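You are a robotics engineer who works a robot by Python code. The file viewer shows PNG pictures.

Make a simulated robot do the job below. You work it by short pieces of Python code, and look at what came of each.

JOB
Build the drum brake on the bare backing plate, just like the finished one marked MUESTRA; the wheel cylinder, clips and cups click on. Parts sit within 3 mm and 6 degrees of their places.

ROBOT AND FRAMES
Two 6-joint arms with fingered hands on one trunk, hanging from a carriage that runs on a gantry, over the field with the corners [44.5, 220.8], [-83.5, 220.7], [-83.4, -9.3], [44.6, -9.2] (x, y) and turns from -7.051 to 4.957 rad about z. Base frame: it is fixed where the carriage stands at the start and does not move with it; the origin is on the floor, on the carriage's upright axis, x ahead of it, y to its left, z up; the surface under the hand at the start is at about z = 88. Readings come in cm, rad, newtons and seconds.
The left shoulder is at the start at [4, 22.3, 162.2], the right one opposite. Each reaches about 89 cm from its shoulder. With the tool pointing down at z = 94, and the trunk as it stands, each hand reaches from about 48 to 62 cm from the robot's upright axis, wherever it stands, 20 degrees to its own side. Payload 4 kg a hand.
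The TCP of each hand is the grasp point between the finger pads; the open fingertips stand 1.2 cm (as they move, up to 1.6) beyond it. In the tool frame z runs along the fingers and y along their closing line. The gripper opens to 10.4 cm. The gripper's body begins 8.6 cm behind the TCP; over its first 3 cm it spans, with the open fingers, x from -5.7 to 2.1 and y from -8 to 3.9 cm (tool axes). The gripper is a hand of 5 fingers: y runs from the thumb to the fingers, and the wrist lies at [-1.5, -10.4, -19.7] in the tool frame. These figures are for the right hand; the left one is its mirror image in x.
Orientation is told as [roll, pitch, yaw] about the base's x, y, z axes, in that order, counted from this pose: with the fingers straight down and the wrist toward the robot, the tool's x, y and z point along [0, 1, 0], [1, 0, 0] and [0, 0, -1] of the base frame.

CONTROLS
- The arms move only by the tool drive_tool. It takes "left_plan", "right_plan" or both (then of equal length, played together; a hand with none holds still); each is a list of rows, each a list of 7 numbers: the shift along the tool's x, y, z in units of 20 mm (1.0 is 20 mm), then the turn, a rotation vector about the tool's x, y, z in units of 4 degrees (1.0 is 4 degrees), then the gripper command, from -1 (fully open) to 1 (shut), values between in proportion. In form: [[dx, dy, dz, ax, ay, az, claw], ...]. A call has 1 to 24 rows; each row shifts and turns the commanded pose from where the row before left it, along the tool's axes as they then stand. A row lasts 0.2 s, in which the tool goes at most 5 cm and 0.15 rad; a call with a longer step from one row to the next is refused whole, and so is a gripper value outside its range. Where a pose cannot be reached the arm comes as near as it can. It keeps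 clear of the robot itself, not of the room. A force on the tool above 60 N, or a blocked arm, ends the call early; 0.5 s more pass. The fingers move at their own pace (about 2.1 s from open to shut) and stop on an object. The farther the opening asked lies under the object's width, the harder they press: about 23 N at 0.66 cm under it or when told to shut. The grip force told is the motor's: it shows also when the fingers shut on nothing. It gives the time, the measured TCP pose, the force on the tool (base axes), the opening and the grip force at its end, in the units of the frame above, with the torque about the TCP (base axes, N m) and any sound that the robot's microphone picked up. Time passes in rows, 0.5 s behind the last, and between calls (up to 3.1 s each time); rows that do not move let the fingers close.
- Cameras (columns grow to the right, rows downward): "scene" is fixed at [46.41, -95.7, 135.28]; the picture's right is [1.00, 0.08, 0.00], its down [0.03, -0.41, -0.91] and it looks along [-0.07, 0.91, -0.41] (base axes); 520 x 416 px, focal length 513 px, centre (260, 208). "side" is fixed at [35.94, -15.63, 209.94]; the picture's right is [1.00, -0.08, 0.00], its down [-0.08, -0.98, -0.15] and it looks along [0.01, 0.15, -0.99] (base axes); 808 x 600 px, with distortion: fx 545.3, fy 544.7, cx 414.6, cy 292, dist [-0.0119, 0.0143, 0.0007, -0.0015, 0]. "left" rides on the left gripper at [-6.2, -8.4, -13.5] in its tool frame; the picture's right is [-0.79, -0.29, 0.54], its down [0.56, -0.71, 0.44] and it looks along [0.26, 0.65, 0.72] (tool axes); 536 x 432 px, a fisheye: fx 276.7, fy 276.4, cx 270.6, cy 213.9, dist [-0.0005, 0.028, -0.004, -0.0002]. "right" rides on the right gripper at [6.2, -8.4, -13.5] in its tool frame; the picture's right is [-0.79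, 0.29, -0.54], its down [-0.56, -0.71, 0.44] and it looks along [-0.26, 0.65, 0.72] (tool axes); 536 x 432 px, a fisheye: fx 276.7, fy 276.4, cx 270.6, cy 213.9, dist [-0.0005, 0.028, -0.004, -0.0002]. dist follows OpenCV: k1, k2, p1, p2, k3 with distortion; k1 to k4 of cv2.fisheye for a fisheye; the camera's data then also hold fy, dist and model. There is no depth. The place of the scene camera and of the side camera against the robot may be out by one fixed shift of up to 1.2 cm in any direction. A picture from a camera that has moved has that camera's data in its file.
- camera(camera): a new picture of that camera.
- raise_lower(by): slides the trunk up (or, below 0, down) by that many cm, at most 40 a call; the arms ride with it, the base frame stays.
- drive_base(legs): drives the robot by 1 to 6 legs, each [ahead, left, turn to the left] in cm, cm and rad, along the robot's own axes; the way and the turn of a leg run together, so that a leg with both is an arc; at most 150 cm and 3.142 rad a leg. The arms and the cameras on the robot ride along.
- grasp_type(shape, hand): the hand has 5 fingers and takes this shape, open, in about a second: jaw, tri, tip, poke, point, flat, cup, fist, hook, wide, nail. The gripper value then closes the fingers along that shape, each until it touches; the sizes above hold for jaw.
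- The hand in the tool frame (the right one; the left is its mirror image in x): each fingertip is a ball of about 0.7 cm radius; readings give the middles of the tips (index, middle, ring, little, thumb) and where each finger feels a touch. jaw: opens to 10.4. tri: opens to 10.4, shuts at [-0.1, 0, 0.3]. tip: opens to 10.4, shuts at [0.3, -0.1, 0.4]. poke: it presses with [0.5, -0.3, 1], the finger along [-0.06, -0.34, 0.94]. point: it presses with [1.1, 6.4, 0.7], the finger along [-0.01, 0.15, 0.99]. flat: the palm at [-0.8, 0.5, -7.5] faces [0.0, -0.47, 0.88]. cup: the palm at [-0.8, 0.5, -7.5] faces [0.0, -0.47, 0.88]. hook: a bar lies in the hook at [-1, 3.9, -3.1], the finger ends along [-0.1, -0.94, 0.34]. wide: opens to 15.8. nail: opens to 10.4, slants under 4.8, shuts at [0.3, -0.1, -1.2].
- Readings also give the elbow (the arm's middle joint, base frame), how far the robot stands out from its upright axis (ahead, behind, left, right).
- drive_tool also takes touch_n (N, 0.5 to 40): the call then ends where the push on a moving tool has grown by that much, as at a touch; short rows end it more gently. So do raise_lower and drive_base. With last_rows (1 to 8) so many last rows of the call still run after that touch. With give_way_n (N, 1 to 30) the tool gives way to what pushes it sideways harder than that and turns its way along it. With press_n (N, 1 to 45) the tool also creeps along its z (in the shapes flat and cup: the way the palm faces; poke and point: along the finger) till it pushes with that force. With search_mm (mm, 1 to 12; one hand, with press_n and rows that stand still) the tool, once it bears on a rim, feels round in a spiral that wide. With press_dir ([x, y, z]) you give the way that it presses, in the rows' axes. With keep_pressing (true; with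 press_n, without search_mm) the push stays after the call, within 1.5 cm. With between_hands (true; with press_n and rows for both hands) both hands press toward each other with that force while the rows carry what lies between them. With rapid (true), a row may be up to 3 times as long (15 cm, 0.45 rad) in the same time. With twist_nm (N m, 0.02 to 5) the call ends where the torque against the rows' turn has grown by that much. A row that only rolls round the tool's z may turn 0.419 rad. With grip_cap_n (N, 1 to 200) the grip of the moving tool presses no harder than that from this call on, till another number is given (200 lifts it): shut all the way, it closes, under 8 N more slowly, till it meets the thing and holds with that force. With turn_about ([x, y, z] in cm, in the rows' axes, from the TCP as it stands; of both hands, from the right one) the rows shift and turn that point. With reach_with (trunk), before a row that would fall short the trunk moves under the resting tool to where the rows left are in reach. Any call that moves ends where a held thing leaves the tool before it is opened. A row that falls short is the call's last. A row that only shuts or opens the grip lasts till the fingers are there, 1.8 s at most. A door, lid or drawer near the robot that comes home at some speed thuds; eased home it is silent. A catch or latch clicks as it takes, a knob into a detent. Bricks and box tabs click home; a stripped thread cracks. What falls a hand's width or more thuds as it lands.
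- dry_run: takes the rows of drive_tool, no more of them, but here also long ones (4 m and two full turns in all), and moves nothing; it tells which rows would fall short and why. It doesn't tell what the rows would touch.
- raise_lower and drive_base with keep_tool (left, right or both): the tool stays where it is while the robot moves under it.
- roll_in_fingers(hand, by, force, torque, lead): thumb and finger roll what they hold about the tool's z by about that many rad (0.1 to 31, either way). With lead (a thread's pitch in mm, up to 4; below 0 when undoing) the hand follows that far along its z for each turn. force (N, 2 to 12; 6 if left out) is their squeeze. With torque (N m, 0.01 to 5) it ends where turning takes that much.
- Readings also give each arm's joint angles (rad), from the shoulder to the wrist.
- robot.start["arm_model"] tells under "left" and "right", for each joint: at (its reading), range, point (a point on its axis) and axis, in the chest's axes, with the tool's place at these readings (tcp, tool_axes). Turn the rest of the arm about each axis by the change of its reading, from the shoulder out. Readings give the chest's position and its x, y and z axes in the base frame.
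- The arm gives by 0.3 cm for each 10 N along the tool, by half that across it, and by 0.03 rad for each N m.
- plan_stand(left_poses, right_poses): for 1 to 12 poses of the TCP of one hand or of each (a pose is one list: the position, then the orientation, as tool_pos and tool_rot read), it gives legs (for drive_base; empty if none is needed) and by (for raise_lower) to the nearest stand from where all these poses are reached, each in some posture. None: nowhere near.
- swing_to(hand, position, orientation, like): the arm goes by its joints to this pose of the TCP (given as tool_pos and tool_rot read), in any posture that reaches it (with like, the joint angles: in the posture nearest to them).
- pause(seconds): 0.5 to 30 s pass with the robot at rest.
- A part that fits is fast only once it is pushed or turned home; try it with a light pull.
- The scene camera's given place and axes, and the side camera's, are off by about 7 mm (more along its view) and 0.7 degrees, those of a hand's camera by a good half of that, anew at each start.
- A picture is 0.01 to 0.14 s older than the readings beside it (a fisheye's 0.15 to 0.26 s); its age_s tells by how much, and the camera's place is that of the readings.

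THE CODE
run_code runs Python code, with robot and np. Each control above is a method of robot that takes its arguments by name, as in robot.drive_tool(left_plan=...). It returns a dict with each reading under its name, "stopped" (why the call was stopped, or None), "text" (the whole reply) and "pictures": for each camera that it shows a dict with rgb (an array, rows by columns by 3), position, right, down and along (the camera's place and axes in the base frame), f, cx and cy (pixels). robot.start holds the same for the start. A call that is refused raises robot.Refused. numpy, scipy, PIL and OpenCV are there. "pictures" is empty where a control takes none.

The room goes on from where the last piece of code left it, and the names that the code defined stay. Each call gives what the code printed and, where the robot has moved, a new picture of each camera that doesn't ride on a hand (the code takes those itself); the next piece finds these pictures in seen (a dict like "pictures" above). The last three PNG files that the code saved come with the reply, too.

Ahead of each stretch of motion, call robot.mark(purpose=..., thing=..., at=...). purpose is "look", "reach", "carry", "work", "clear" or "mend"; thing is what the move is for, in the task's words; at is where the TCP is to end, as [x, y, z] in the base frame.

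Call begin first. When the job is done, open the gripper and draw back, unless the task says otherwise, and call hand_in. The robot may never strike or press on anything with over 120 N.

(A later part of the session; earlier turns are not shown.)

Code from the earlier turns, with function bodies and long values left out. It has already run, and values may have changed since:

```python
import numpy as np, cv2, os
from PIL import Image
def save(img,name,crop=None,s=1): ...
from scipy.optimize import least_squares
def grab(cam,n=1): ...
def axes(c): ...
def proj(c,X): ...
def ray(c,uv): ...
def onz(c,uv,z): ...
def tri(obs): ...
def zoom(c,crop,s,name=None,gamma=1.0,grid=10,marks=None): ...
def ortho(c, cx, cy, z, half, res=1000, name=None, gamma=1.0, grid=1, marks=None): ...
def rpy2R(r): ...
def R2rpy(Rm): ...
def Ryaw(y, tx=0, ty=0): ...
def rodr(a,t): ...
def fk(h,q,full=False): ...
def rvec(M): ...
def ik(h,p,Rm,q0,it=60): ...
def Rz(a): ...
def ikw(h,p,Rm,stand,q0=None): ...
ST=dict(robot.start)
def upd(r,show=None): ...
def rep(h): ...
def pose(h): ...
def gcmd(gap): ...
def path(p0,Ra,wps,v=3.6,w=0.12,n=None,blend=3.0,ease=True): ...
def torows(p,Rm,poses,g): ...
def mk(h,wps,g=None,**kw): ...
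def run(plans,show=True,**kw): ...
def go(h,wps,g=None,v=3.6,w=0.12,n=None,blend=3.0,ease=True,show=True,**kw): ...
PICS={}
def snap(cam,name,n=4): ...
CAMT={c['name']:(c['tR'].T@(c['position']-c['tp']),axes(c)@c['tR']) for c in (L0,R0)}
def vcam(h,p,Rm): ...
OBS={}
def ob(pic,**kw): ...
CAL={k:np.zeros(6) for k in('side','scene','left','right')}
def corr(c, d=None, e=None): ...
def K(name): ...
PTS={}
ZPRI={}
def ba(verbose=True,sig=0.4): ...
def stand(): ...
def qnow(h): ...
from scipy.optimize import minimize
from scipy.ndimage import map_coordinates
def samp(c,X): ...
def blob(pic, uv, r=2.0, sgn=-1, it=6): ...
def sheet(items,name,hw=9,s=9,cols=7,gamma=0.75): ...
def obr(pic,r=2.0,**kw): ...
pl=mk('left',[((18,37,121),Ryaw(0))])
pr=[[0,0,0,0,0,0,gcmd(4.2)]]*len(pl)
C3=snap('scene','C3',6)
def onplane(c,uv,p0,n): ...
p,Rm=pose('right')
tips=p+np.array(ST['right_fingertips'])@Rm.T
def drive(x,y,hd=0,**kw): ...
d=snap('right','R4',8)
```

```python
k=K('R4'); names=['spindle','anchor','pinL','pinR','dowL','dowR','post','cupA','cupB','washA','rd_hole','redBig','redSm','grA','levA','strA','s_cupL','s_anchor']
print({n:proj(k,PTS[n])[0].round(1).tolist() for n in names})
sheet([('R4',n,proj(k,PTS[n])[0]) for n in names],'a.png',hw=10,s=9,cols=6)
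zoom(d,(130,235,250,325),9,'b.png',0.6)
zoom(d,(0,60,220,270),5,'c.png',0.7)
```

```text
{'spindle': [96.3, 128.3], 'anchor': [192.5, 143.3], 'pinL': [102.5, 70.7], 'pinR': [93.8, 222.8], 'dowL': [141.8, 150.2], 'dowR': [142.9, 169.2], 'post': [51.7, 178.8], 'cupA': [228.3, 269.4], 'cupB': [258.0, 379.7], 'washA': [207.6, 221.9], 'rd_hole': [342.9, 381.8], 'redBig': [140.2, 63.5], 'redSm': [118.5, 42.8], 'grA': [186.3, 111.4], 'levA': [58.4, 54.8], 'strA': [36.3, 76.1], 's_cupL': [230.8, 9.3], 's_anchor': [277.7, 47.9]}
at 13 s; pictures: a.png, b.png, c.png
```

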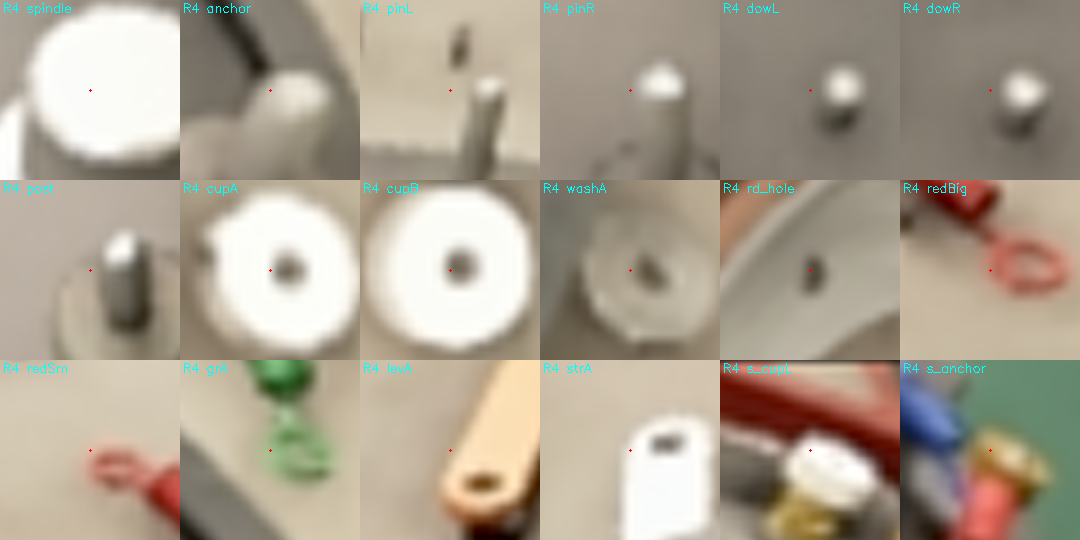

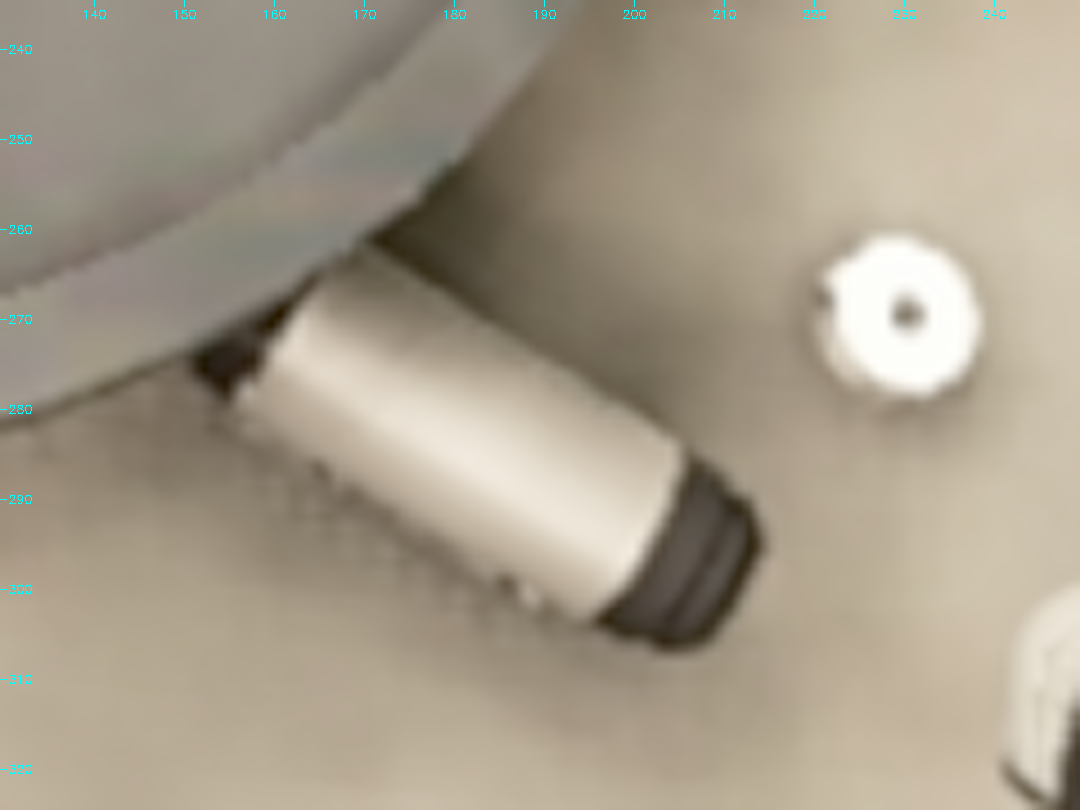

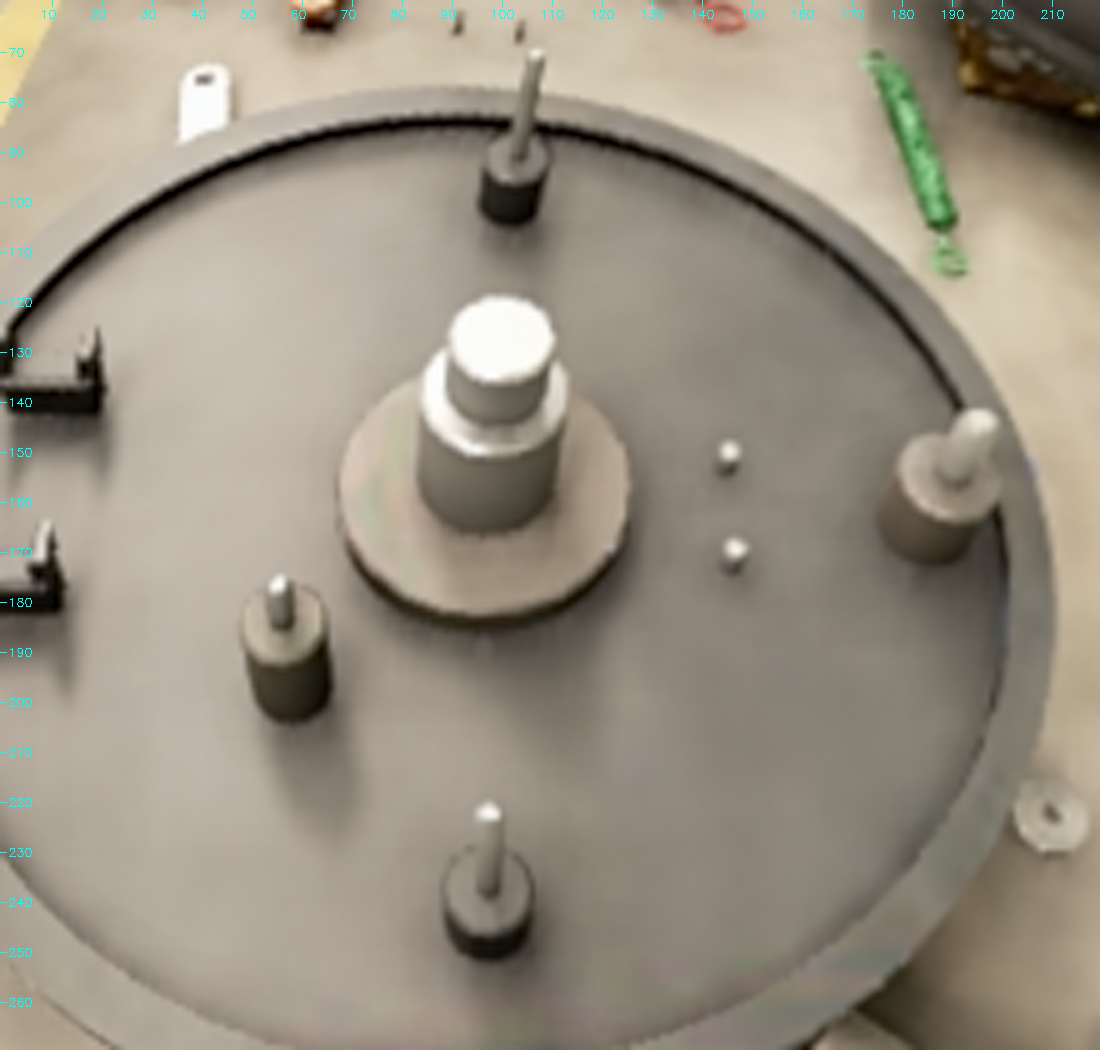

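```python
def obd(pic,k,**kw):
    # offsets in contact-sheet pixels (scale 9) from the predicted place
    for n,v in kw.items(): ob(pic,**{n:proj(k,PTS[n])[0]+np.array(v)/9})
obd('R4',k,spindle=(33,-9),anchor=(30,1),pinL=(38,-4),pinR=(31,-8),dowL=(33,-4),dowR=(33,-1),post=(32,-22),cupA=(18,0),cupB=(11,-4),washA=(20,2),rd_hole=(2,5),redBig=(38,-3),redSm=(25,19),grA=(29,4),levA=(32,33),strA=(36,-7),s_cupL=(20,14),s_anchor=(19,2))
def track(a,b,uv,hw=7,sr=8,guess=None):
    A=PICS[a]['rgbf']; B=PICS[b]['rgbf']; s=8; g=uv if guess is None else guess
    f=lambda im,c,h: cv2.warpAffine(im,np.array([[1/s,0,c[0]-h],[0,1/s,c[1]-h]]),(2*h*s,2*h*s),flags=cv2.INTER_CUBIC|cv2.WARP_INVERSE_MAP)
    m=cv2.matchTemplate(f(B,g,hw+sr),f(A,uv,hw),cv2.TM_CCOEFF_NORMED); _,mx,_,l=cv2.minMaxLoc(m)
    return np.array(g)+np.array(l)/s-sr,mx
for n in OBS:
    if 'R2' in OBS[n]:
        uv,mx=track('R2','R3',OBS[n]['R2'])
        if mx>0.9: OBS[n]['R3']=uv
import inspect
SIGE=np.r_[[0.07]*3,[0.002]*3]; EP={}
def ba(verbose=True,sig=0.4,only=None):
    names=[k for k in OBS if len({(p if PICS[p]['name'] in('left','right') else PICS[p]['name']) for p in OBS[k]})>=2]; pics=sorted({p for k in names for p in OBS[k]})
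    hp=[p for p in pics if PICS[p]['name'] in('left','right')]; cams=list(CAL)
    X0=np.array([PTS[k] if k in PTS else tri([(K(p),uv) for p,uv in OBS[k].items()])[0] for k in names])
    idx={p:[i for i,k in enumerate(names) if p in OBS[k]] for p in pics}; UV={p:np.array([OBS[names[i]][p] for i in idx[p]]) for p in pics}
    def un(x): return {c:x[6*i:6*i+6] for i,c in enumerate(cams)},{p:x[24+6*i:30+6*i] for i,p in enumerate(hp)},x[24+6*len(hp):].reshape(-1,3)
    def f(x):
        D,E,X=un(x); r=[]
        for p in pics: r.append(((proj(corr(PICS[p],D[PICS[p]['name']],E.get(p)),X[idx[p]])-UV[p])/sig).ravel())
        for c in cams: r.append(D[c]/(np.r_[[1.0]*3,[0.012]*3] if c in('side','scene') else np.r_[[0.25]*3,[0.006]*3]))
        for p in hp: r.append(E[p]/SIGE)
        r.append(np.array([(X[names.index(k)][2]-z)/s for k,(z,s) in ZPRI.items() if k in names]))
        return np.concatenate(r)
    x0=np.r_[np.concatenate([CAL[c] for c in cams]),np.concatenate([EP.get(p,np.zeros(6)) for p in hp]),X0.ravel()]
    s=least_squares(f,x0,loss='soft_l1',f_scale=2,x_scale='jac'); D,E,X=un(s.x)
    for c in cams: CAL[c]=D[c].copy()
    for p in hp: EP[p]=E[p].copy()
    for k,x in zip(names,X): PTS[k]=x.copy()
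    sd=np.sqrt(np.abs(np.diag(np.linalg.pinv(s.jac.T@s.jac)))); sD,sE,sX=un(sd)
    if verbose:
        for c in cams: print(c,np.round(D[c][:3],2),np.round(np.degrees(D[c][3:]),2),'+-',np.round(sD[c][:3],2))
        for p in hp: print(p,np.round(E[p][:3],2),np.round(np.degrees(E[p][3:]),2))
        for i,k in enumerate(names):
            if only is None or k in only: print('%-10s'%k,np.round(X[i],2),np.round(sX[i],2),' '.join('%s:%.1f'%(p,np.linalg.norm(proj(K(p),X[i])[0]-uv)) for p,uv in OBS[k].items()))
def K(name): return corr(PICS[name],None,EP.get(name))
ba()
```

```text
side [ 0.53 -0.52 -0.62] [-0.21  0.29 -0.1 ] +- [0.48 0.44 0.26]
scene [0.87 0.04 0.71] [0.69 0.3  0.71] +- [0.3  0.39 0.23]
left [ 0.15  0.11 -0.06] [ 0.15  0.42 -0.02] +- [0.19 0.19 0.16]
right [-0.2  -0.06 -0.05] [-0.38 -0.04  0.52] +- [0.16 0.14 0.14]
L0 [-0.02  0.09  0.01] [-0.07  0.04  0.09]
L1 [ 0.02 -0.04 -0.  ] [-0.02 -0.   -0.11]
L2 [ 0.02 -0.02 -0.01] [0.12 0.   0.01]
R0 [-0.03 -0.03 -0.  ] [ 0.01 -0.02  0.04]
R1 [0.01 0.   0.01] [ 0.02  0.   -0.05]
R2 [-0.01 -0.03  0.11] [-0.12  0.15  0.37]
R3 [ 0.03  0.09 -0.06] [-0.04 -0.04 -0.08]
R4 [-0.02 -0.02 -0.05] [ 0.07 -0.08 -0.07]
spindle    [29.54 12.9  98.23] [0.13 0.17 0.22] S0:0.2 C0:0.1 R4:0.1
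anchor     [40.36 12.94 96.95] [0.13 0.14 0.19] S0:0.2 C0:0.1 L0:0.3 R2:0.4 R4:0.1 R3:0.3
pinL       [29.5  22.74 97.81] [0.15 0.16 0.2 ] S0:0.2 C0:0.4 L0:0.2 R4:0.1
pinR       [29.5   3.11 97.88] [0.12 0.14 0.2 ] S0:0.4 C0:0.1 R2:0.1 R4:0.2 R3:0.2
dowL       [35.34 14.39 93.29] [0.13 0.15 0.2 ] S0:0.3 C0:0.1 L0:0.1 R2:0.1 R4:0.2
dowR       [35.32 11.59 93.33] [0.13 0.15 0.2 ] S0:0.2 C0:0.2 L0:0.1 R2:0.2 R4:0.3
post       [25.55  8.21 96.6 ] [0.13 0.15 0.21] S0:0.8 C0:0.1 R2:0.2 R4:0.2 R3:0.2
cupA       [45.81  0.15 88.42] [0.11 0.12 0.21] L0:0.4 R0:0.1 R2:0.1 R1:0.1 S2:0.2 C2:0.2 R4:0.1 R3:0.2
washA      [44.72  7.14 87.93] [0.12 0.14 0.22] R2:0.1 R1:0.1 S2:0.2 R4:0.1 R3:0.3
clipA      [ 27.84 -46.03  88.44] [0.13 0.12 0.25] R2:0.2 S2:0.1 C2:0.0 R3:0.2
blueBig    [45.75 19.   87.78] [0.14 0.16 0.23] S0:0.4 C0:0.0 L0:0.3
purple     [34.42 27.96 88.48] [0.16 0.18 0.36] S0:0.3 L0:0.2
s_cupR     [54.59 36.43 97.77] [0.16 0.18 0.2 ] S0:0.1 L0:0.0 L1:0.2 L2:0.2
s_cupL     [54.58 55.89 97.81] [0.21 0.24 0.23] S0:0.2 L1:0.2 R4:0.4
s_anchor   [65.42 46.17 96.89] [0.2  0.21 0.22] S0:0.4 L1:0.4 L2:0.5 R4:0.5
s_spindle  [54.67 46.19 98.1 ] [0.19 0.2  0.22] S0:0.4 L0:0.9 L1:0.3
s_clipR    [57.88 36.89 96.43] [0.17 0.18 0.21] S0:0.3 L0:0.6 L1:0.2
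s_clipL    [57.78 55.39 96.62] [0.22 0.24 0.25] S0:0.0 L1:0.0
s_post     [50.6  41.52 96.29] [0.17 0.19 0.21] S0:0.7 L0:0.8 L1:0.3 L2:0.5
s_grR      [46.64 40.61 96.12] [0.16 0.18 0.22] S0:0.3 L0:0.2 L1:0.0
redBig     [36.66 40.14 87.9 ] [0.18 0.22 0.26] S0:0.1 L0:0.5 R4:0.5
redSm      [31.85 45.12 88.05] [0.19 0.25 0.27] S0:0.3 L0:0.2 R4:0.2
grA        [44.84 28.05 87.81] [0.16 0.18 0.23] S0:0.1 L0:0.2 R4:0.1
grB        [43.03 39.   87.96] [0.17 0.19 0.24] S0:0.1 L0:0.4 L2:0.2
levA       [21.59 36.44 89.24] [0.19 0.22 0.26] S0:0.5 L0:0.4 R4:0.4
strA       [18.76 32.72 88.23] [0.19 0.21 0.26] S0:0.2 L0:0.1 R4:0.1
yelB       [ 40.13 -39.66  89.23] [0.13 0.13 0.26] S0:0.1 C0:0.1
cupB       [ 45.53 -14.45  88.37] [0.11 0.11 0.21] R2:0.3 R1:0.2 S2:0.1 C2:0.1 R4:0.2 R3:0.1
bigW       [ 18.51 -12.28  88.07] [0.14 0.16 0.23] R2:0.2 S2:0.1 C2:0.4 R3:0.2
washB      [ 16.21 -32.81  88.01] [0.15 0.13 0.25] R2:0.1 S2:0.2 C2:0.1 R3:0.1
clipB      [ 21.03 -24.03  88.47] [0.13 0.14 0.24] R2:0.1 S2:0.1 C2:0.2 R3:0.2
clipC      [ 21.7  -31.4   88.66] [0.13 0.13 0.25] R2:0.1 S2:0.2 C2:0.1 R3:0.1
rd_hole    [ 57.67 -20.01  89.77] [0.12 0.11 0.24] S2:0.3 C2:0.1 R4:0.2
at 13 s; pictures: none, as the robot has not moved
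```

```python
def circ3(c,n,r,m=72):
    n=np.array(n,float); a=np.cross(n,[0,0,1.]) if abs(n[2])<.9 else np.array([1.,0,0]); a/=np.linalg.norm(a); b=np.cross(n,a); t=np.linspace(0,2*np.pi,m)
    return np.array(c)+r*(np.cos(t)[:,None]*a+np.sin(t)[:,None]*b)
def dcurve(c,X,uv):
    U=proj(c,X); out=[]
    for p in np.atleast_2d(uv):
        a=U[:-1]; d=U[1:]-a; t=np.clip(((p-a)*d).sum(1)/((d*d).sum(1)+1e-12),0,1); out.append(np.linalg.norm(a+d*t[:,None]-p,axis=1).min())
    return np.array(out)
def dsil(c,p0,ax,r,uv):
    d=ray(c,uv); n=np.cross(d,ax); n/=np.linalg.norm(n,axis=1)[:,None]; dist=np.abs(n@(p0-c['position']))
    return (dist-r)*c['f']/np.linalg.norm(p0-c['position'])
data=[('R4',[(171,261.3),(206,284.5),(157,280.5),(195,303.3)],[(205.8,285),(203.5,292),(200,299),(195.5,303.3)],[(164.5,265.5),(160,272),(156.5,278.5)]),
('R2',[(169,72),(192.5,87.5),(161,83),(182,99)],[(192.5,87.5),(186,92.5),(182.5,98.5)],[(169,72),(164,75),(161,82)]),
('C0',[(245,216.3),(263,223),(238.5,225.5),(257,235)],[(262,223),(258.3,228),(257,233)],[(243.5,216.3),(239.5,220),(238,224.5)]),
('S0',[(412.5,299),(426,310),(404,306),(420,319)],[],[])][:3]
def f(x):
    c0=x[:3]; ax=np.array([np.cos(x[3]),np.sin(x[3]),0]); r=[]
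    for p,sil,e1,e2 in data:
        k=K(p); r+=list(dsil(k,c0,ax,x[4],sil))+list(dcurve(k,circ3(c0+ax*x[5],ax,x[4]),e1))+list(dcurve(k,circ3(c0-ax*x[5],ax,x[4]),e2))
    return np.array(r)
s=least_squares(f,[38.2,-1,89.6,np.radians(-39),1.25,2.5]); CY=s.x; print(CY.round(2),np.degrees(CY[3]),np.abs(s.fun).max())
def wire(a,c,crop,s,curves,col=(255,0,255)):
    for X in curves:
        U=(proj(c,X)-np.array(crop[:2])+.5)*s; cv2.polylines(a,[np.round(U*8).astype(np.int32)],False,col,1,cv2.LINE_AA,3)
    return a
def show(pic,crop,s,curves,name=None,gamma=0.65):
    k=K(pic) if isinstance(pic,str) else pic; a=wire(zoom(k,crop,s,None,gamma),k,crop,s,curves)
    if name: Image.fromarray(a).save(name)
    return a
ax=np.array([np.cos(CY[3]),np.sin(CY[3]),0]); cur=[circ3(CY[:3]+ax*t,ax,CY[4]) for t in(-CY[5],CY[5])]
a=np.hstack([show('S2',(390,285,445,335),9,cur),show('C2',(225,200,280,250),9,cur)]); Image.fromarray(a).save('a.png')
Z=[0,0,1]; PC=np.array([29.52,12.93])
def hc(xy,z,r): return circ3([xy[0],xy[1],z],Z,r)
cur=[hc(PC,92.9,14.1),hc(PC,92.9,12.9),hc(PC,92.55,12.9),hc(PC,93.3,3.4),hc(PC,92.55,3.4),hc(PC,96.6,1.55),hc(PC,98.2,1.1),hc(PTS['anchor'],92.55,1.3),hc(PTS['anchor'],94.9,1.3),hc(PTS['pinR'],92.55,.85),hc(PTS['pinR'],94.2,.85),hc(PTS['pinL'],92.55,.85),hc(PTS['pinL'],94.2,.85),hc(PTS['post'],92.55,.85),hc(PTS['post'],95.2,.85)]
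show('R4',(0,60,220,300),4.8,cur,'b.png'); show('C2',(150,145,285,225),8,cur,'c.png')
```

```text
[38.44 -0.87 89.78 -0.71  1.3   2.58] -40.49263671540261 1.360323344197615
at 13 s; pictures: a.png, b.png, c.png
```

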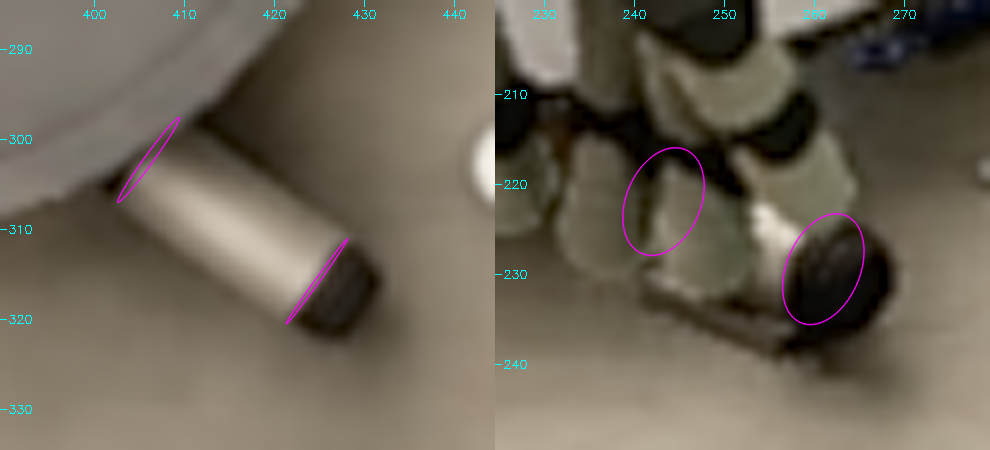

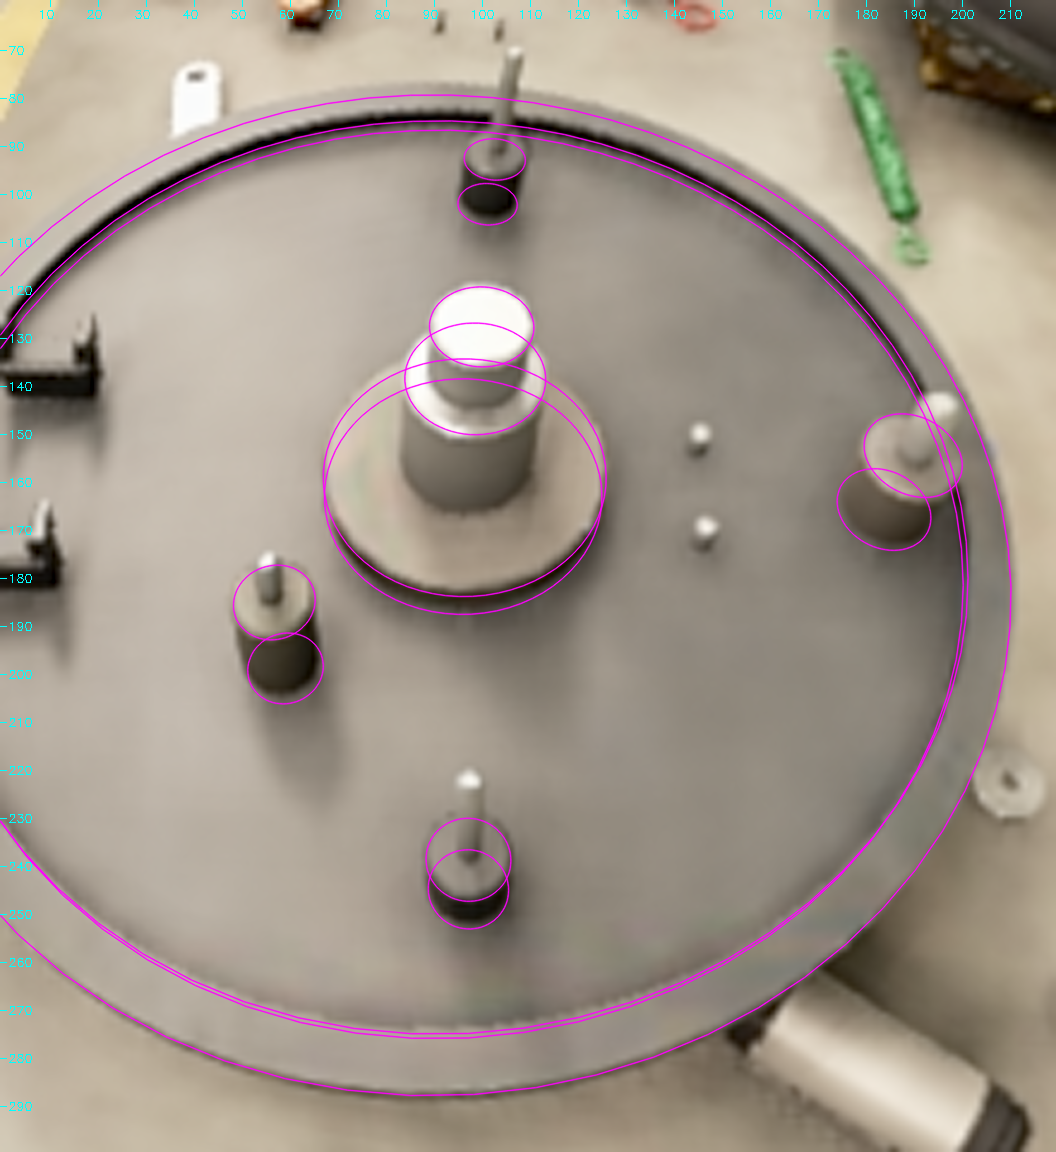

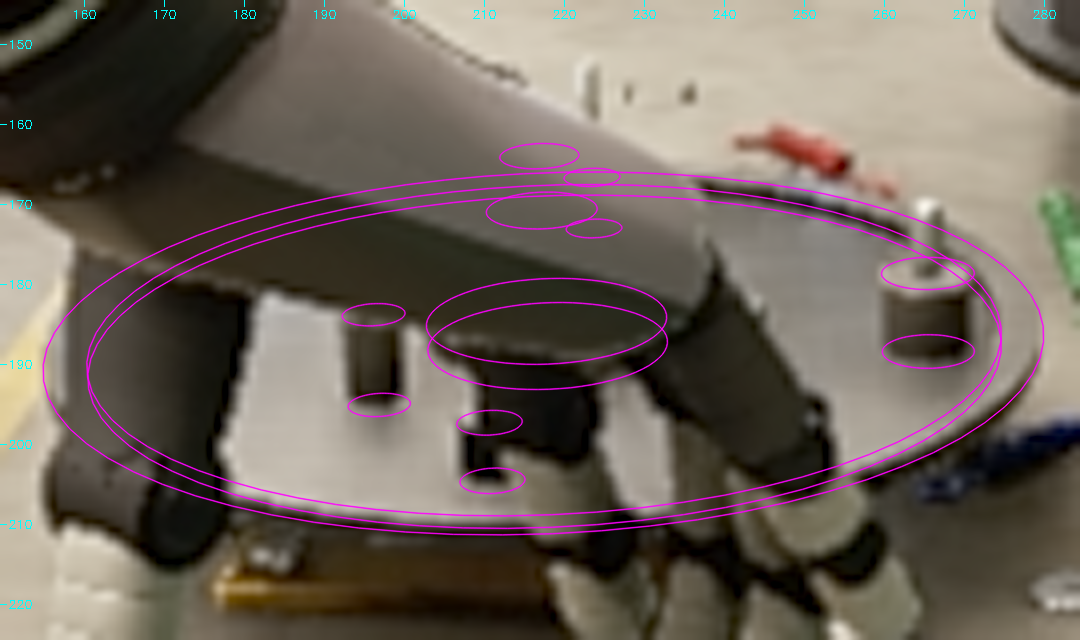

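```python
def intool(pic,uv,x=None,z=None,y=None):
    k=corr(PICS[pic]); t,A=CAMT[k['name']]; k=corr({**PICS[pic],'position':t,'right':A[0],'down':A[1],'along':A[2]})
    n,v=(np.array([1.,0,0]),x) if x is not None else ((np.array([0,0,1.]),z) if z is not None else (np.array([0,1.,0]),y))
    return onplane(k,uv,n*v,n)
print('tip',intool('R3',(270.5,231),x=.73),'mid tip',intool('R3',(291.5,243),x=-1.06))
for x in(1.4,1.6,1.8): print(x,'DIP',intool('R3',(276.5,207.5),x=x).round(2),'PIP',intool('R3',(298.5,183),x=x+.1).round(2))
print('DIP centre',intool('R3',(283,212),x=.82).round(2),'PIP centre',intool('R3',(306,190),x=.92).round(2))
print('thumb IP',intool('R3',(262,316),x=0).round(2),intool('R3',(256,316),x=.9).round(2),'MCP',intool('R3',(304,316),x=0).round(2))
# the sample's cylinder, relative to its spindle
SC=PTS['s_spindle'][:2]; off=np.r_[SC-PC,0]; print(off,{n:(PTS[a]-PTS[b]).round(2) for n,a,b in[('anc','s_anchor','anchor'),('L','s_cupL','pinL'),('R','s_cupR','pinR'),('post','s_post','post')]})
OFF=np.array([25.08,33.24,0])
c0=np.array([35.33,12.99,94.65])+OFF; ax=np.array([0,1.,0])
cur=[circ3(c0+ax*t,ax,1.3) for t in(-2.58,2.58)]
a=np.hstack([show('L1',(315,185,405,265),6,cur),show('S2',(480,70,520,118),10,cur)]); Image.fromarray(a).save('a.png')
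C4=snap('scene','C4',6); zoom(C4,(215,110,295,175),12,'b.png',0.6)
```

```text
tip [0.73       3.14293545 0.78140081] mid tip [-1.06        3.21688809  0.68319948]
1.4 DIP [ 1.4   4.16 -0.43] PIP [ 1.5   4.77 -2.81]
1.6 DIP [ 1.6   3.65 -0.96] PIP [ 1.7   4.23 -3.25]
1.8 DIP [ 1.8   3.15 -1.49] PIP [ 1.9   3.68 -3.69]
DIP centre [ 0.82  4.21 -0.39] PIP centre [ 0.92  4.49 -2.95]
thumb IP [ 0.   -3.24 -0.65] [ 0.9  -3.86 -1.86] MCP [ 0.   -3.89 -4.46]
[25.15416094 33.26269626  0.        ] {'anc': array([25.06, 33.23, -0.06]), 'L': array([25.08, 33.15,  0.  ]), 'R': array([25.09, 33.32, -0.11]), 'post': array([25.05, 33.31, -0.31])}
at 13 s; pictures: a.png, b.png
```

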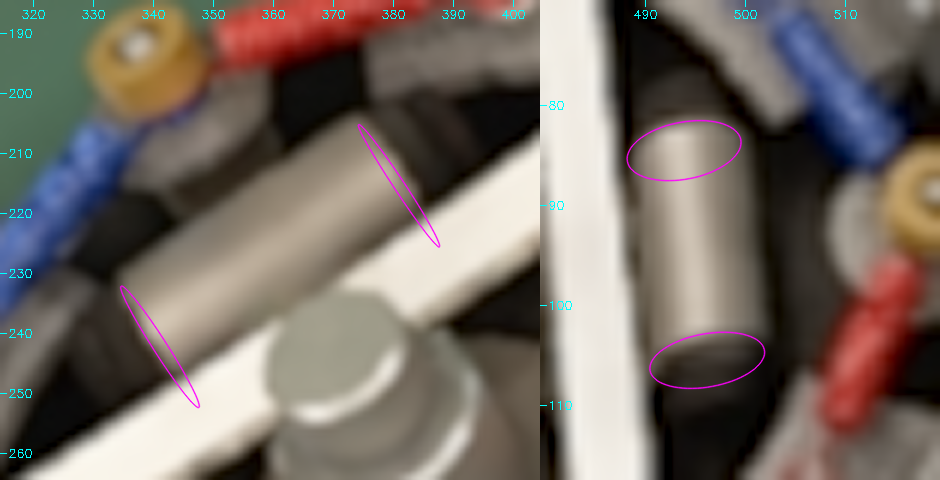

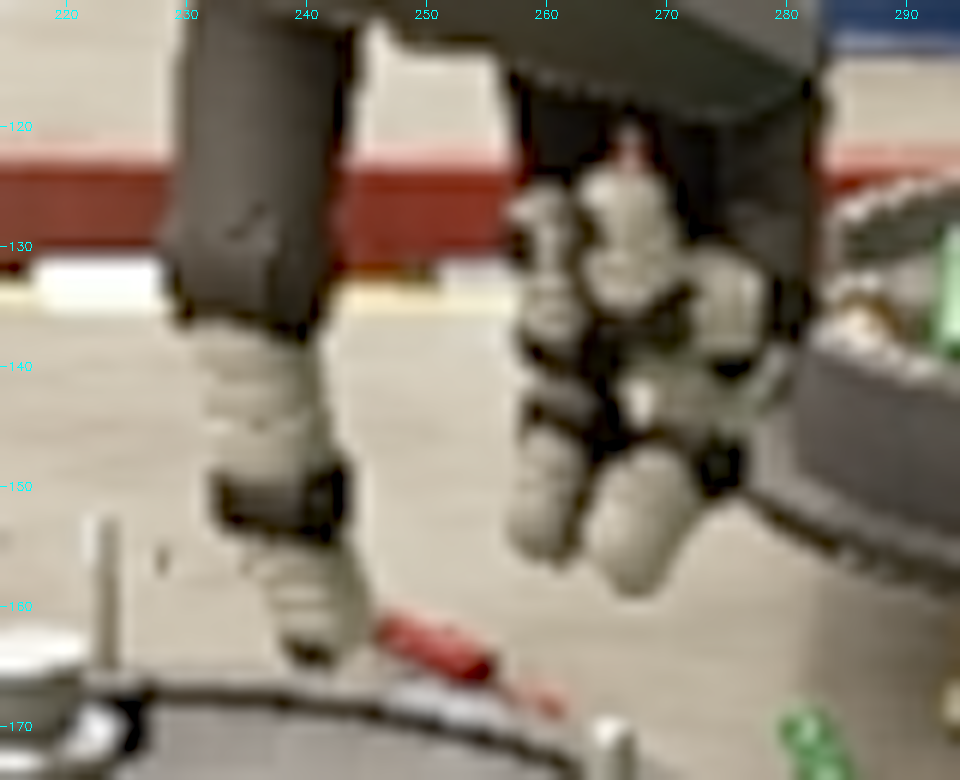

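```python
def chk(h,p,Rm,s=None):
    q,ok,mg=ikw(h,p,Rm,stand() if s is None else s,qnow(h)); return ok,round(mg,2),np.round(q,2).tolist()
axc=np.array([np.cos(CY[3]),np.sin(CY[3]),0]); yawc=np.degrees(CY[3])+90
G=CY[:3]+axc*1.4; G[2]=90.1; print(G,yawc)
s=list(stand()); s[2]=156
for p,y in[(G,yawc),(G+axc*3,yawc),((35.3,11.6,95),0),((35.3,11.6,102),0)]: print(chk('right',p,Ryaw(y),s))
robot.mark(purpose='reach',thing='wheel cylinder',at=G.round(1).tolist())
r=upd(robot.raise_lower(by=-6)); rep('right')
go('right',[(G+[0,0,2.8],Ryaw(yawc))],g=gcmd(3.9))
d=snap('right','R5',8); C5=snap('scene','C5',4)
cur=[circ3(CY[:3]+axc*t,axc,CY[4]) for t in(-CY[5],CY[5])]
show('R5',(150,170,370,370),5,cur,'a.png'); show('C5',(215,160,315,250),10,cur,'b.png')
```

```text
[39.49977227 -1.77664205 90.1       ] 49.50736328459739
(True, np.float64(0.72), [0.23, 0.32, 1.02, 0.98, -1.02, -1.31])
(True, np.float64(0.74), [0.37, 0.33, 0.81, 1.02, -1.02, -1.42])
(True, np.float64(0.25), [-0.16, -0.15, 1.59, -0.15, -0.79, -0.0])
(True, np.float64(0.21), [-0.17, -0.19, 1.84, -0.16, -1.01, -0.06])
right t 14.3 pos [39.14, -3.86, 100.06] rpy [-0.1 -0.2 51.1] F [0.2, 0.4, -0.1] gap 4.24 grip 0.2 q [ 0.1   0.47  0.    1.44  1.02 -1.2  -1.06]
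right t 15.7 pos [39.32, -1.63, 93.09] rpy [-0.2  0.1 49.6] F [-0.7, -0.6, -0.7] gap 4.0 grip 0.1 q [ 0.18  0.34  0.    1.18  0.95 -1.08 -1.2 ]
at 16 s; pictures: scene, side, a.png, b.png
```

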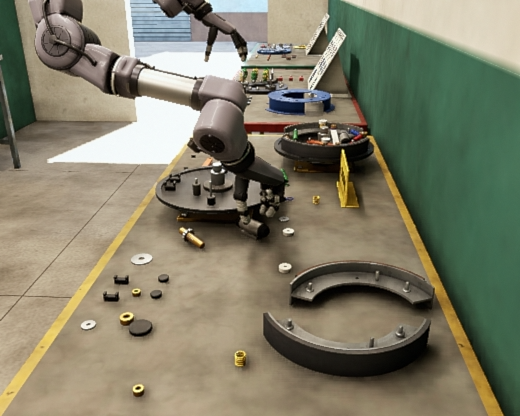

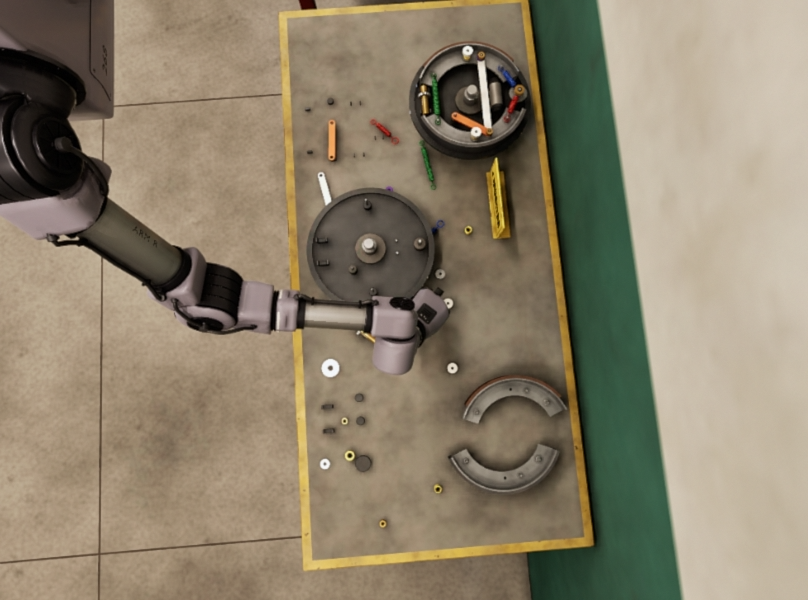

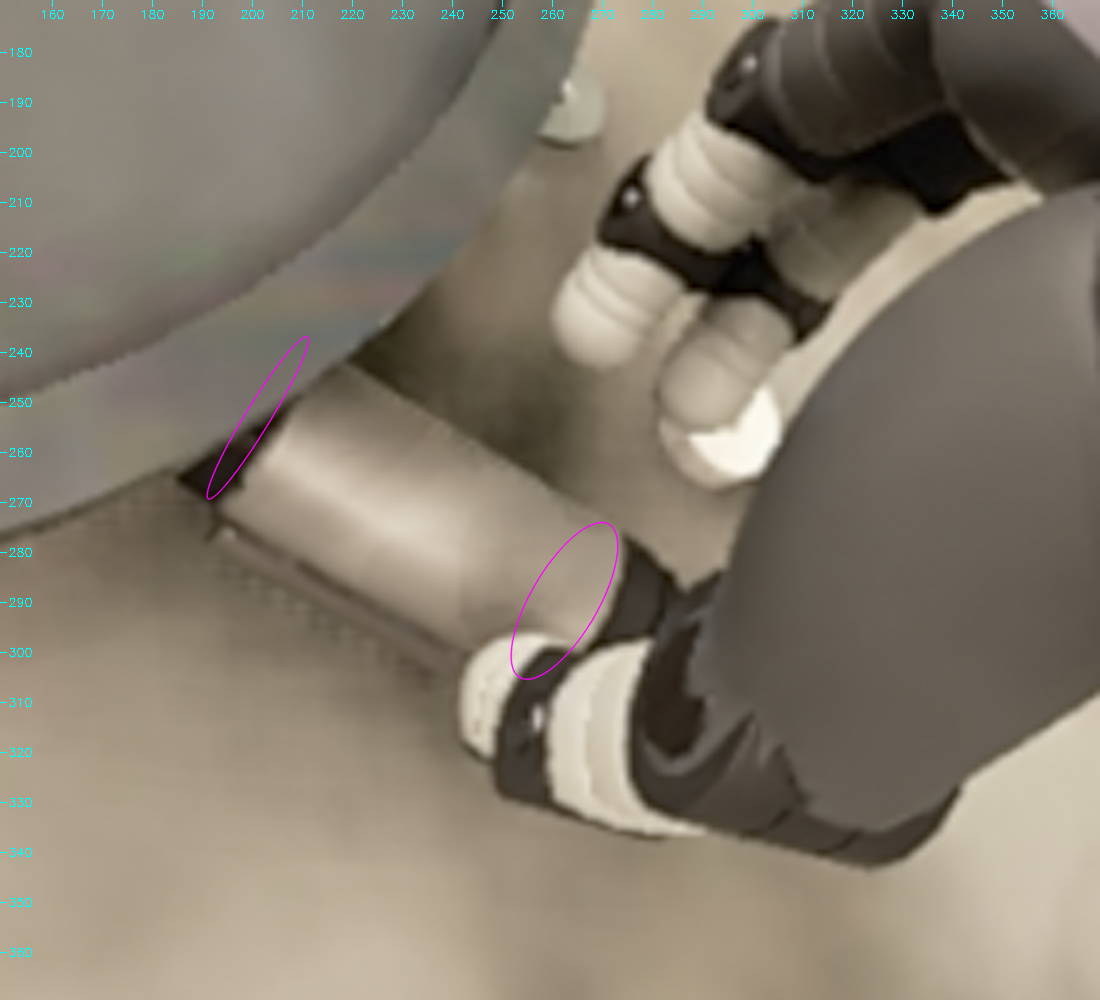

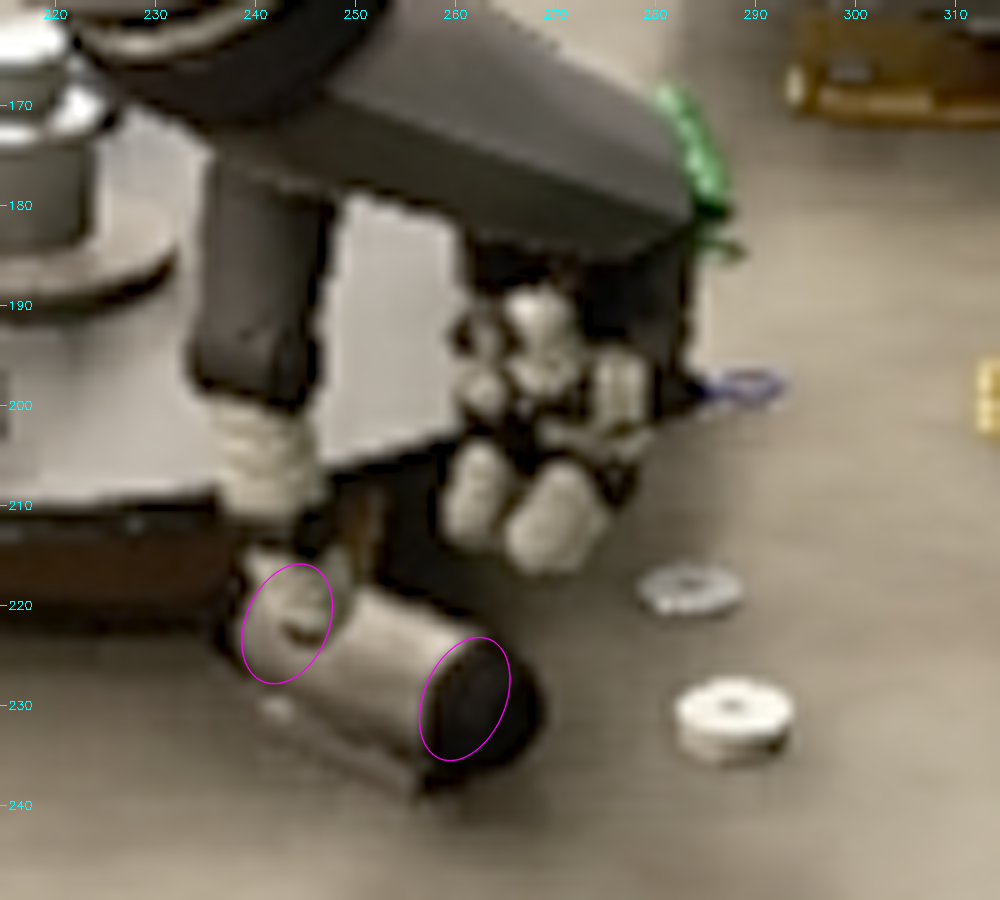

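```python
def imp(pic):
    c=PICS[pic]; t,A=CAMT[c['name']]; Rm=axes(c).T@A; return c['position']-Rm@t,Rm
for n in('R0','R1','R2','R3','R4','R5'):
    p,Rm=imp(n); print(n,(p-PICS[n]['tp']).round(2),np.degrees(rvec(Rm@PICS[n]['tR'].T)).round(2))
k=K('R5'); names=['spindle','anchor','pinL','pinR','dowL','dowR','post','washA','grA','cupB']
print({n:proj(k,PTS[n])[0].round(1).tolist() for n in names})
sheet([('R5',n,proj(k,PTS[n])[0]) for n in names],'a.png',hw=11,s=9,cols=5)
zoom(k,(0,0,536,432),2,'b.png',0.7,grid=50)
```

```text
R0 [0. 0. 0.] [ 0. -0.  0.]
R1 [-0.17  0.05  0.04] [ 0.03 -0.09 -0.01]
R2 [-0.06 -0.12 -0.03] [-0.07  0.06 -0.26]
R3 [-0.1  -0.21 -0.14] [ 0.    0.09 -0.05]
R4 [ 0.08 -0.32 -0.08] [-0.07  0.08 -0.05]
R5 [ 0.04 -0.22 -0.07] [ 0.05  0.01 -0.11]
{'spindle': [112.1, 15.2], 'anchor': [252.1, 64.2], 'pinL': [121.4, -28.7], 'pinR': [96.2, 143.2], 'dowL': [172.7, 75.1], 'dowR': [176.0, 97.5], 'post': [25.2, 79.5], 'washA': [258.9, 186.7], 'grA': [216.8, 57.9], 'cupB': [342.0, 403.2]}
at 16 s; pictures: a.png, b.png
```

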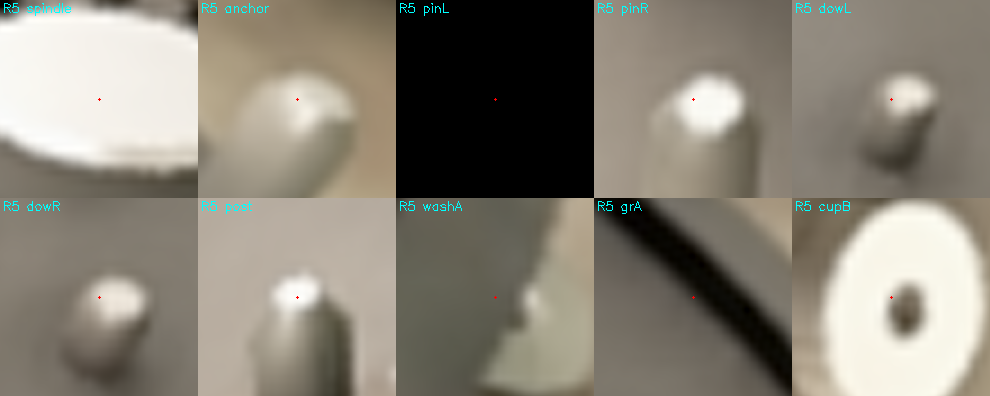

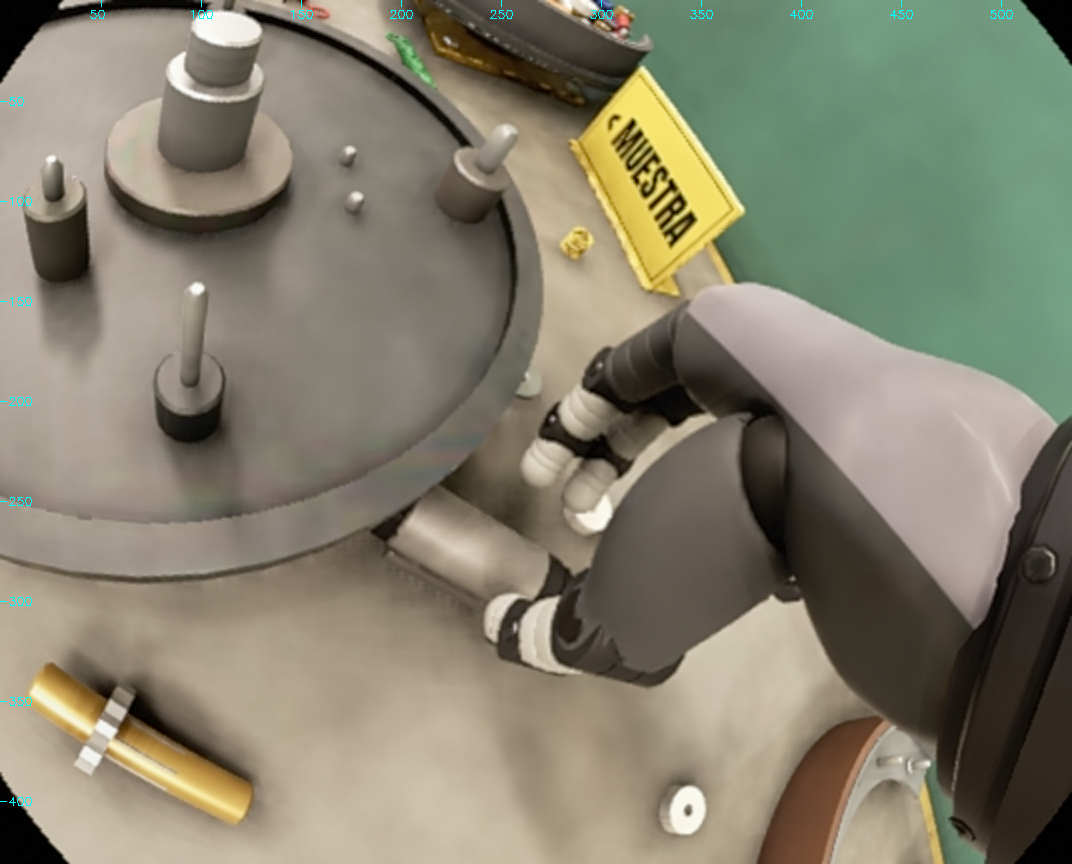

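```python
obd('R5',k,anchor=(18,-9),pinR=(18,2),dowL=(19,-7),dowR=(17,-1),post=(0,-5),cupB=(15,14))
ba(only=['anchor','pinR','pinL','dowL','dowR','cupB','washA','spindle','post'])
CAMT['right']=(np.array([6.16,-8.34,-13.55]),CAMT['right'][1]); CAMT['left']=(np.array([-6.16,-8.34,-13.55]),CAMT['left'][1])
def tcam(h='right'):
    t,A=CAMT[h]; return corr({**PICS['R0' if h=='right' else 'L0'],'position':t,'right':A[0],'down':A[1],'along':A[2]})
print(proj(tcam(),PICS['R3']['tips']).round(1),proj(tcam(),PICS['R0']['tips']).round(1))
def tpose(pic):
    # true tool pose of a picture: nominal mount undone from the pose with the per-picture error only
    c=K(pic); t=tcam(c['name']); Rm=axes(c).T@axes(t); return c['position']-Rm@t['position'],Rm
print(tpose('R5')[0],np.degrees(R2rpy(tpose('R5')[1])))
data=data[:3]+[('R5',[(219,242),(245,258),(272,275),(196,272),(220,285)],[(274,277),(274.5,285),(272.5,292),(269,298)],[(207.5,251),(201.5,261),(195,271.5)])]
s=least_squares(f,CY); CY=s.x; print(CY.round(2),np.degrees(CY[3]),np.abs(s.fun).round(1))
a=zoom(PICS['R0'],(210,170,350,390),4.5,None,0.7,marks=proj(tcam(),PICS['R0']['tips'])); b=zoom(PICS['R3'],(210,170,350,390),4.5,None,0.7,marks=proj(tcam(),PICS['R3']['tips']))
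Image.fromarray(np.hstack([a,b])).save('a.png')
```

```text
side [ 0.49 -0.52 -0.47] [-0.23  0.34 -0.1 ] +- [0.47 0.44 0.25]
scene [0.87 0.01 0.81] [0.71 0.33 0.67] +- [0.29 0.37 0.22]
left [ 0.23  0.   -0.05] [ 0.2   0.43 -0.05] +- [0.19 0.18 0.16]
right [-0.16 -0.08 -0.01] [-0.39 -0.02  0.49] +- [0.14 0.13 0.14]
L0 [-0.03  0.09  0.01] [-0.08  0.03  0.09]
L1 [ 0.03 -0.05 -0.01] [-0.02  0.01 -0.11]
L2 [ 0.02 -0.03 -0.01] [0.13 0.01 0.01]
R0 [-0.03 -0.02 -0.02] [ 0.   -0.03  0.04]
R1 [ 0.03 -0.01 -0.  ] [ 0.02  0.02 -0.04]
R2 [-0.   -0.03  0.1 ] [-0.09  0.17  0.41]
R3 [ 0.05  0.08 -0.06] [-0.02 -0.02 -0.04]
R4 [ 0.01  0.   -0.08] [ 0.06 -0.05 -0.06]
R5 [-0.08 -0.02  0.07] [-0.01 -0.06 -0.05]
spindle    [29.62 12.81 98.31] [0.12 0.16 0.21] S0:0.3 C0:0.1 R4:0.1
anchor     [40.41 12.87 97.05] [0.12 0.13 0.19] S0:0.2 C0:0.2 L0:0.4 R2:0.3 R4:0.3 R3:0.3 R5:0.4
pinL       [29.58 22.63 97.88] [0.13 0.15 0.2 ] S0:0.2 C0:0.4 L0:0.2 R4:0.1
pinR       [29.59  3.05 97.94] [0.11 0.13 0.19] S0:0.4 C0:0.1 R2:0.1 R4:0.3 R3:0.1 R5:0.2
dowL       [35.43 14.3  93.4 ] [0.12 0.14 0.19] S0:0.4 C0:0.2 L0:0.2 R2:0.1 R4:0.1 R5:0.3
dowR       [35.39 11.5  93.42] [0.12 0.13 0.19] S0:0.2 C0:0.3 L0:0.1 R2:0.3 R4:0.2 R5:0.1
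post       [25.62  8.12 96.67] [0.12 0.14 0.2 ] S0:0.8 C0:0.1 R2:0.1 R4:0.4 R3:0.2 R5:0.2
washA      [44.77  7.05 88.04] [0.11 0.13 0.22] R2:0.1 R1:0.1 S2:0.2 R4:0.1 R3:0.2
cupB       [ 45.58 -14.49  88.47] [0.1 0.1 0.2] R2:0.3 R1:0.2 S2:0.1 C2:0.2 R4:0.2 R3:0.1 R5:0.3
[[271.9 232.9]
 [293.2 245.5]
 [369.5 273.4]
 [401.  286.4]
 [256.7 313. ]] [[280.3 198.7]
 [301.6 213.4]
 [324.3 226.2]
 [361.7 236.4]
 [238.1 362.2]]
[39.39241435 -1.76460197 92.98241   ] [-0.11432572  0.13460439 49.5127247 ]
[38.49 -0.96 89.92 -0.7   1.27  2.57] -40.30174520194993 [1.  0.3 0.1 0.6 0.1 0.2 0.4 0.1 0.1 0.3 0.3 0.6 0.2 0.4 0.8 0.  0.9 1.5
 0.1 1.  0.4 0.4 0.2 0.9 0.5 0.2 1.1 0.3 0.3 0.1 0.7 0.1 0.3 0.2 0.1 1.
 0.7 0.2 0.4 0.5 0.5 0.3 1.5]
at 16 s; pictures: a.png
```

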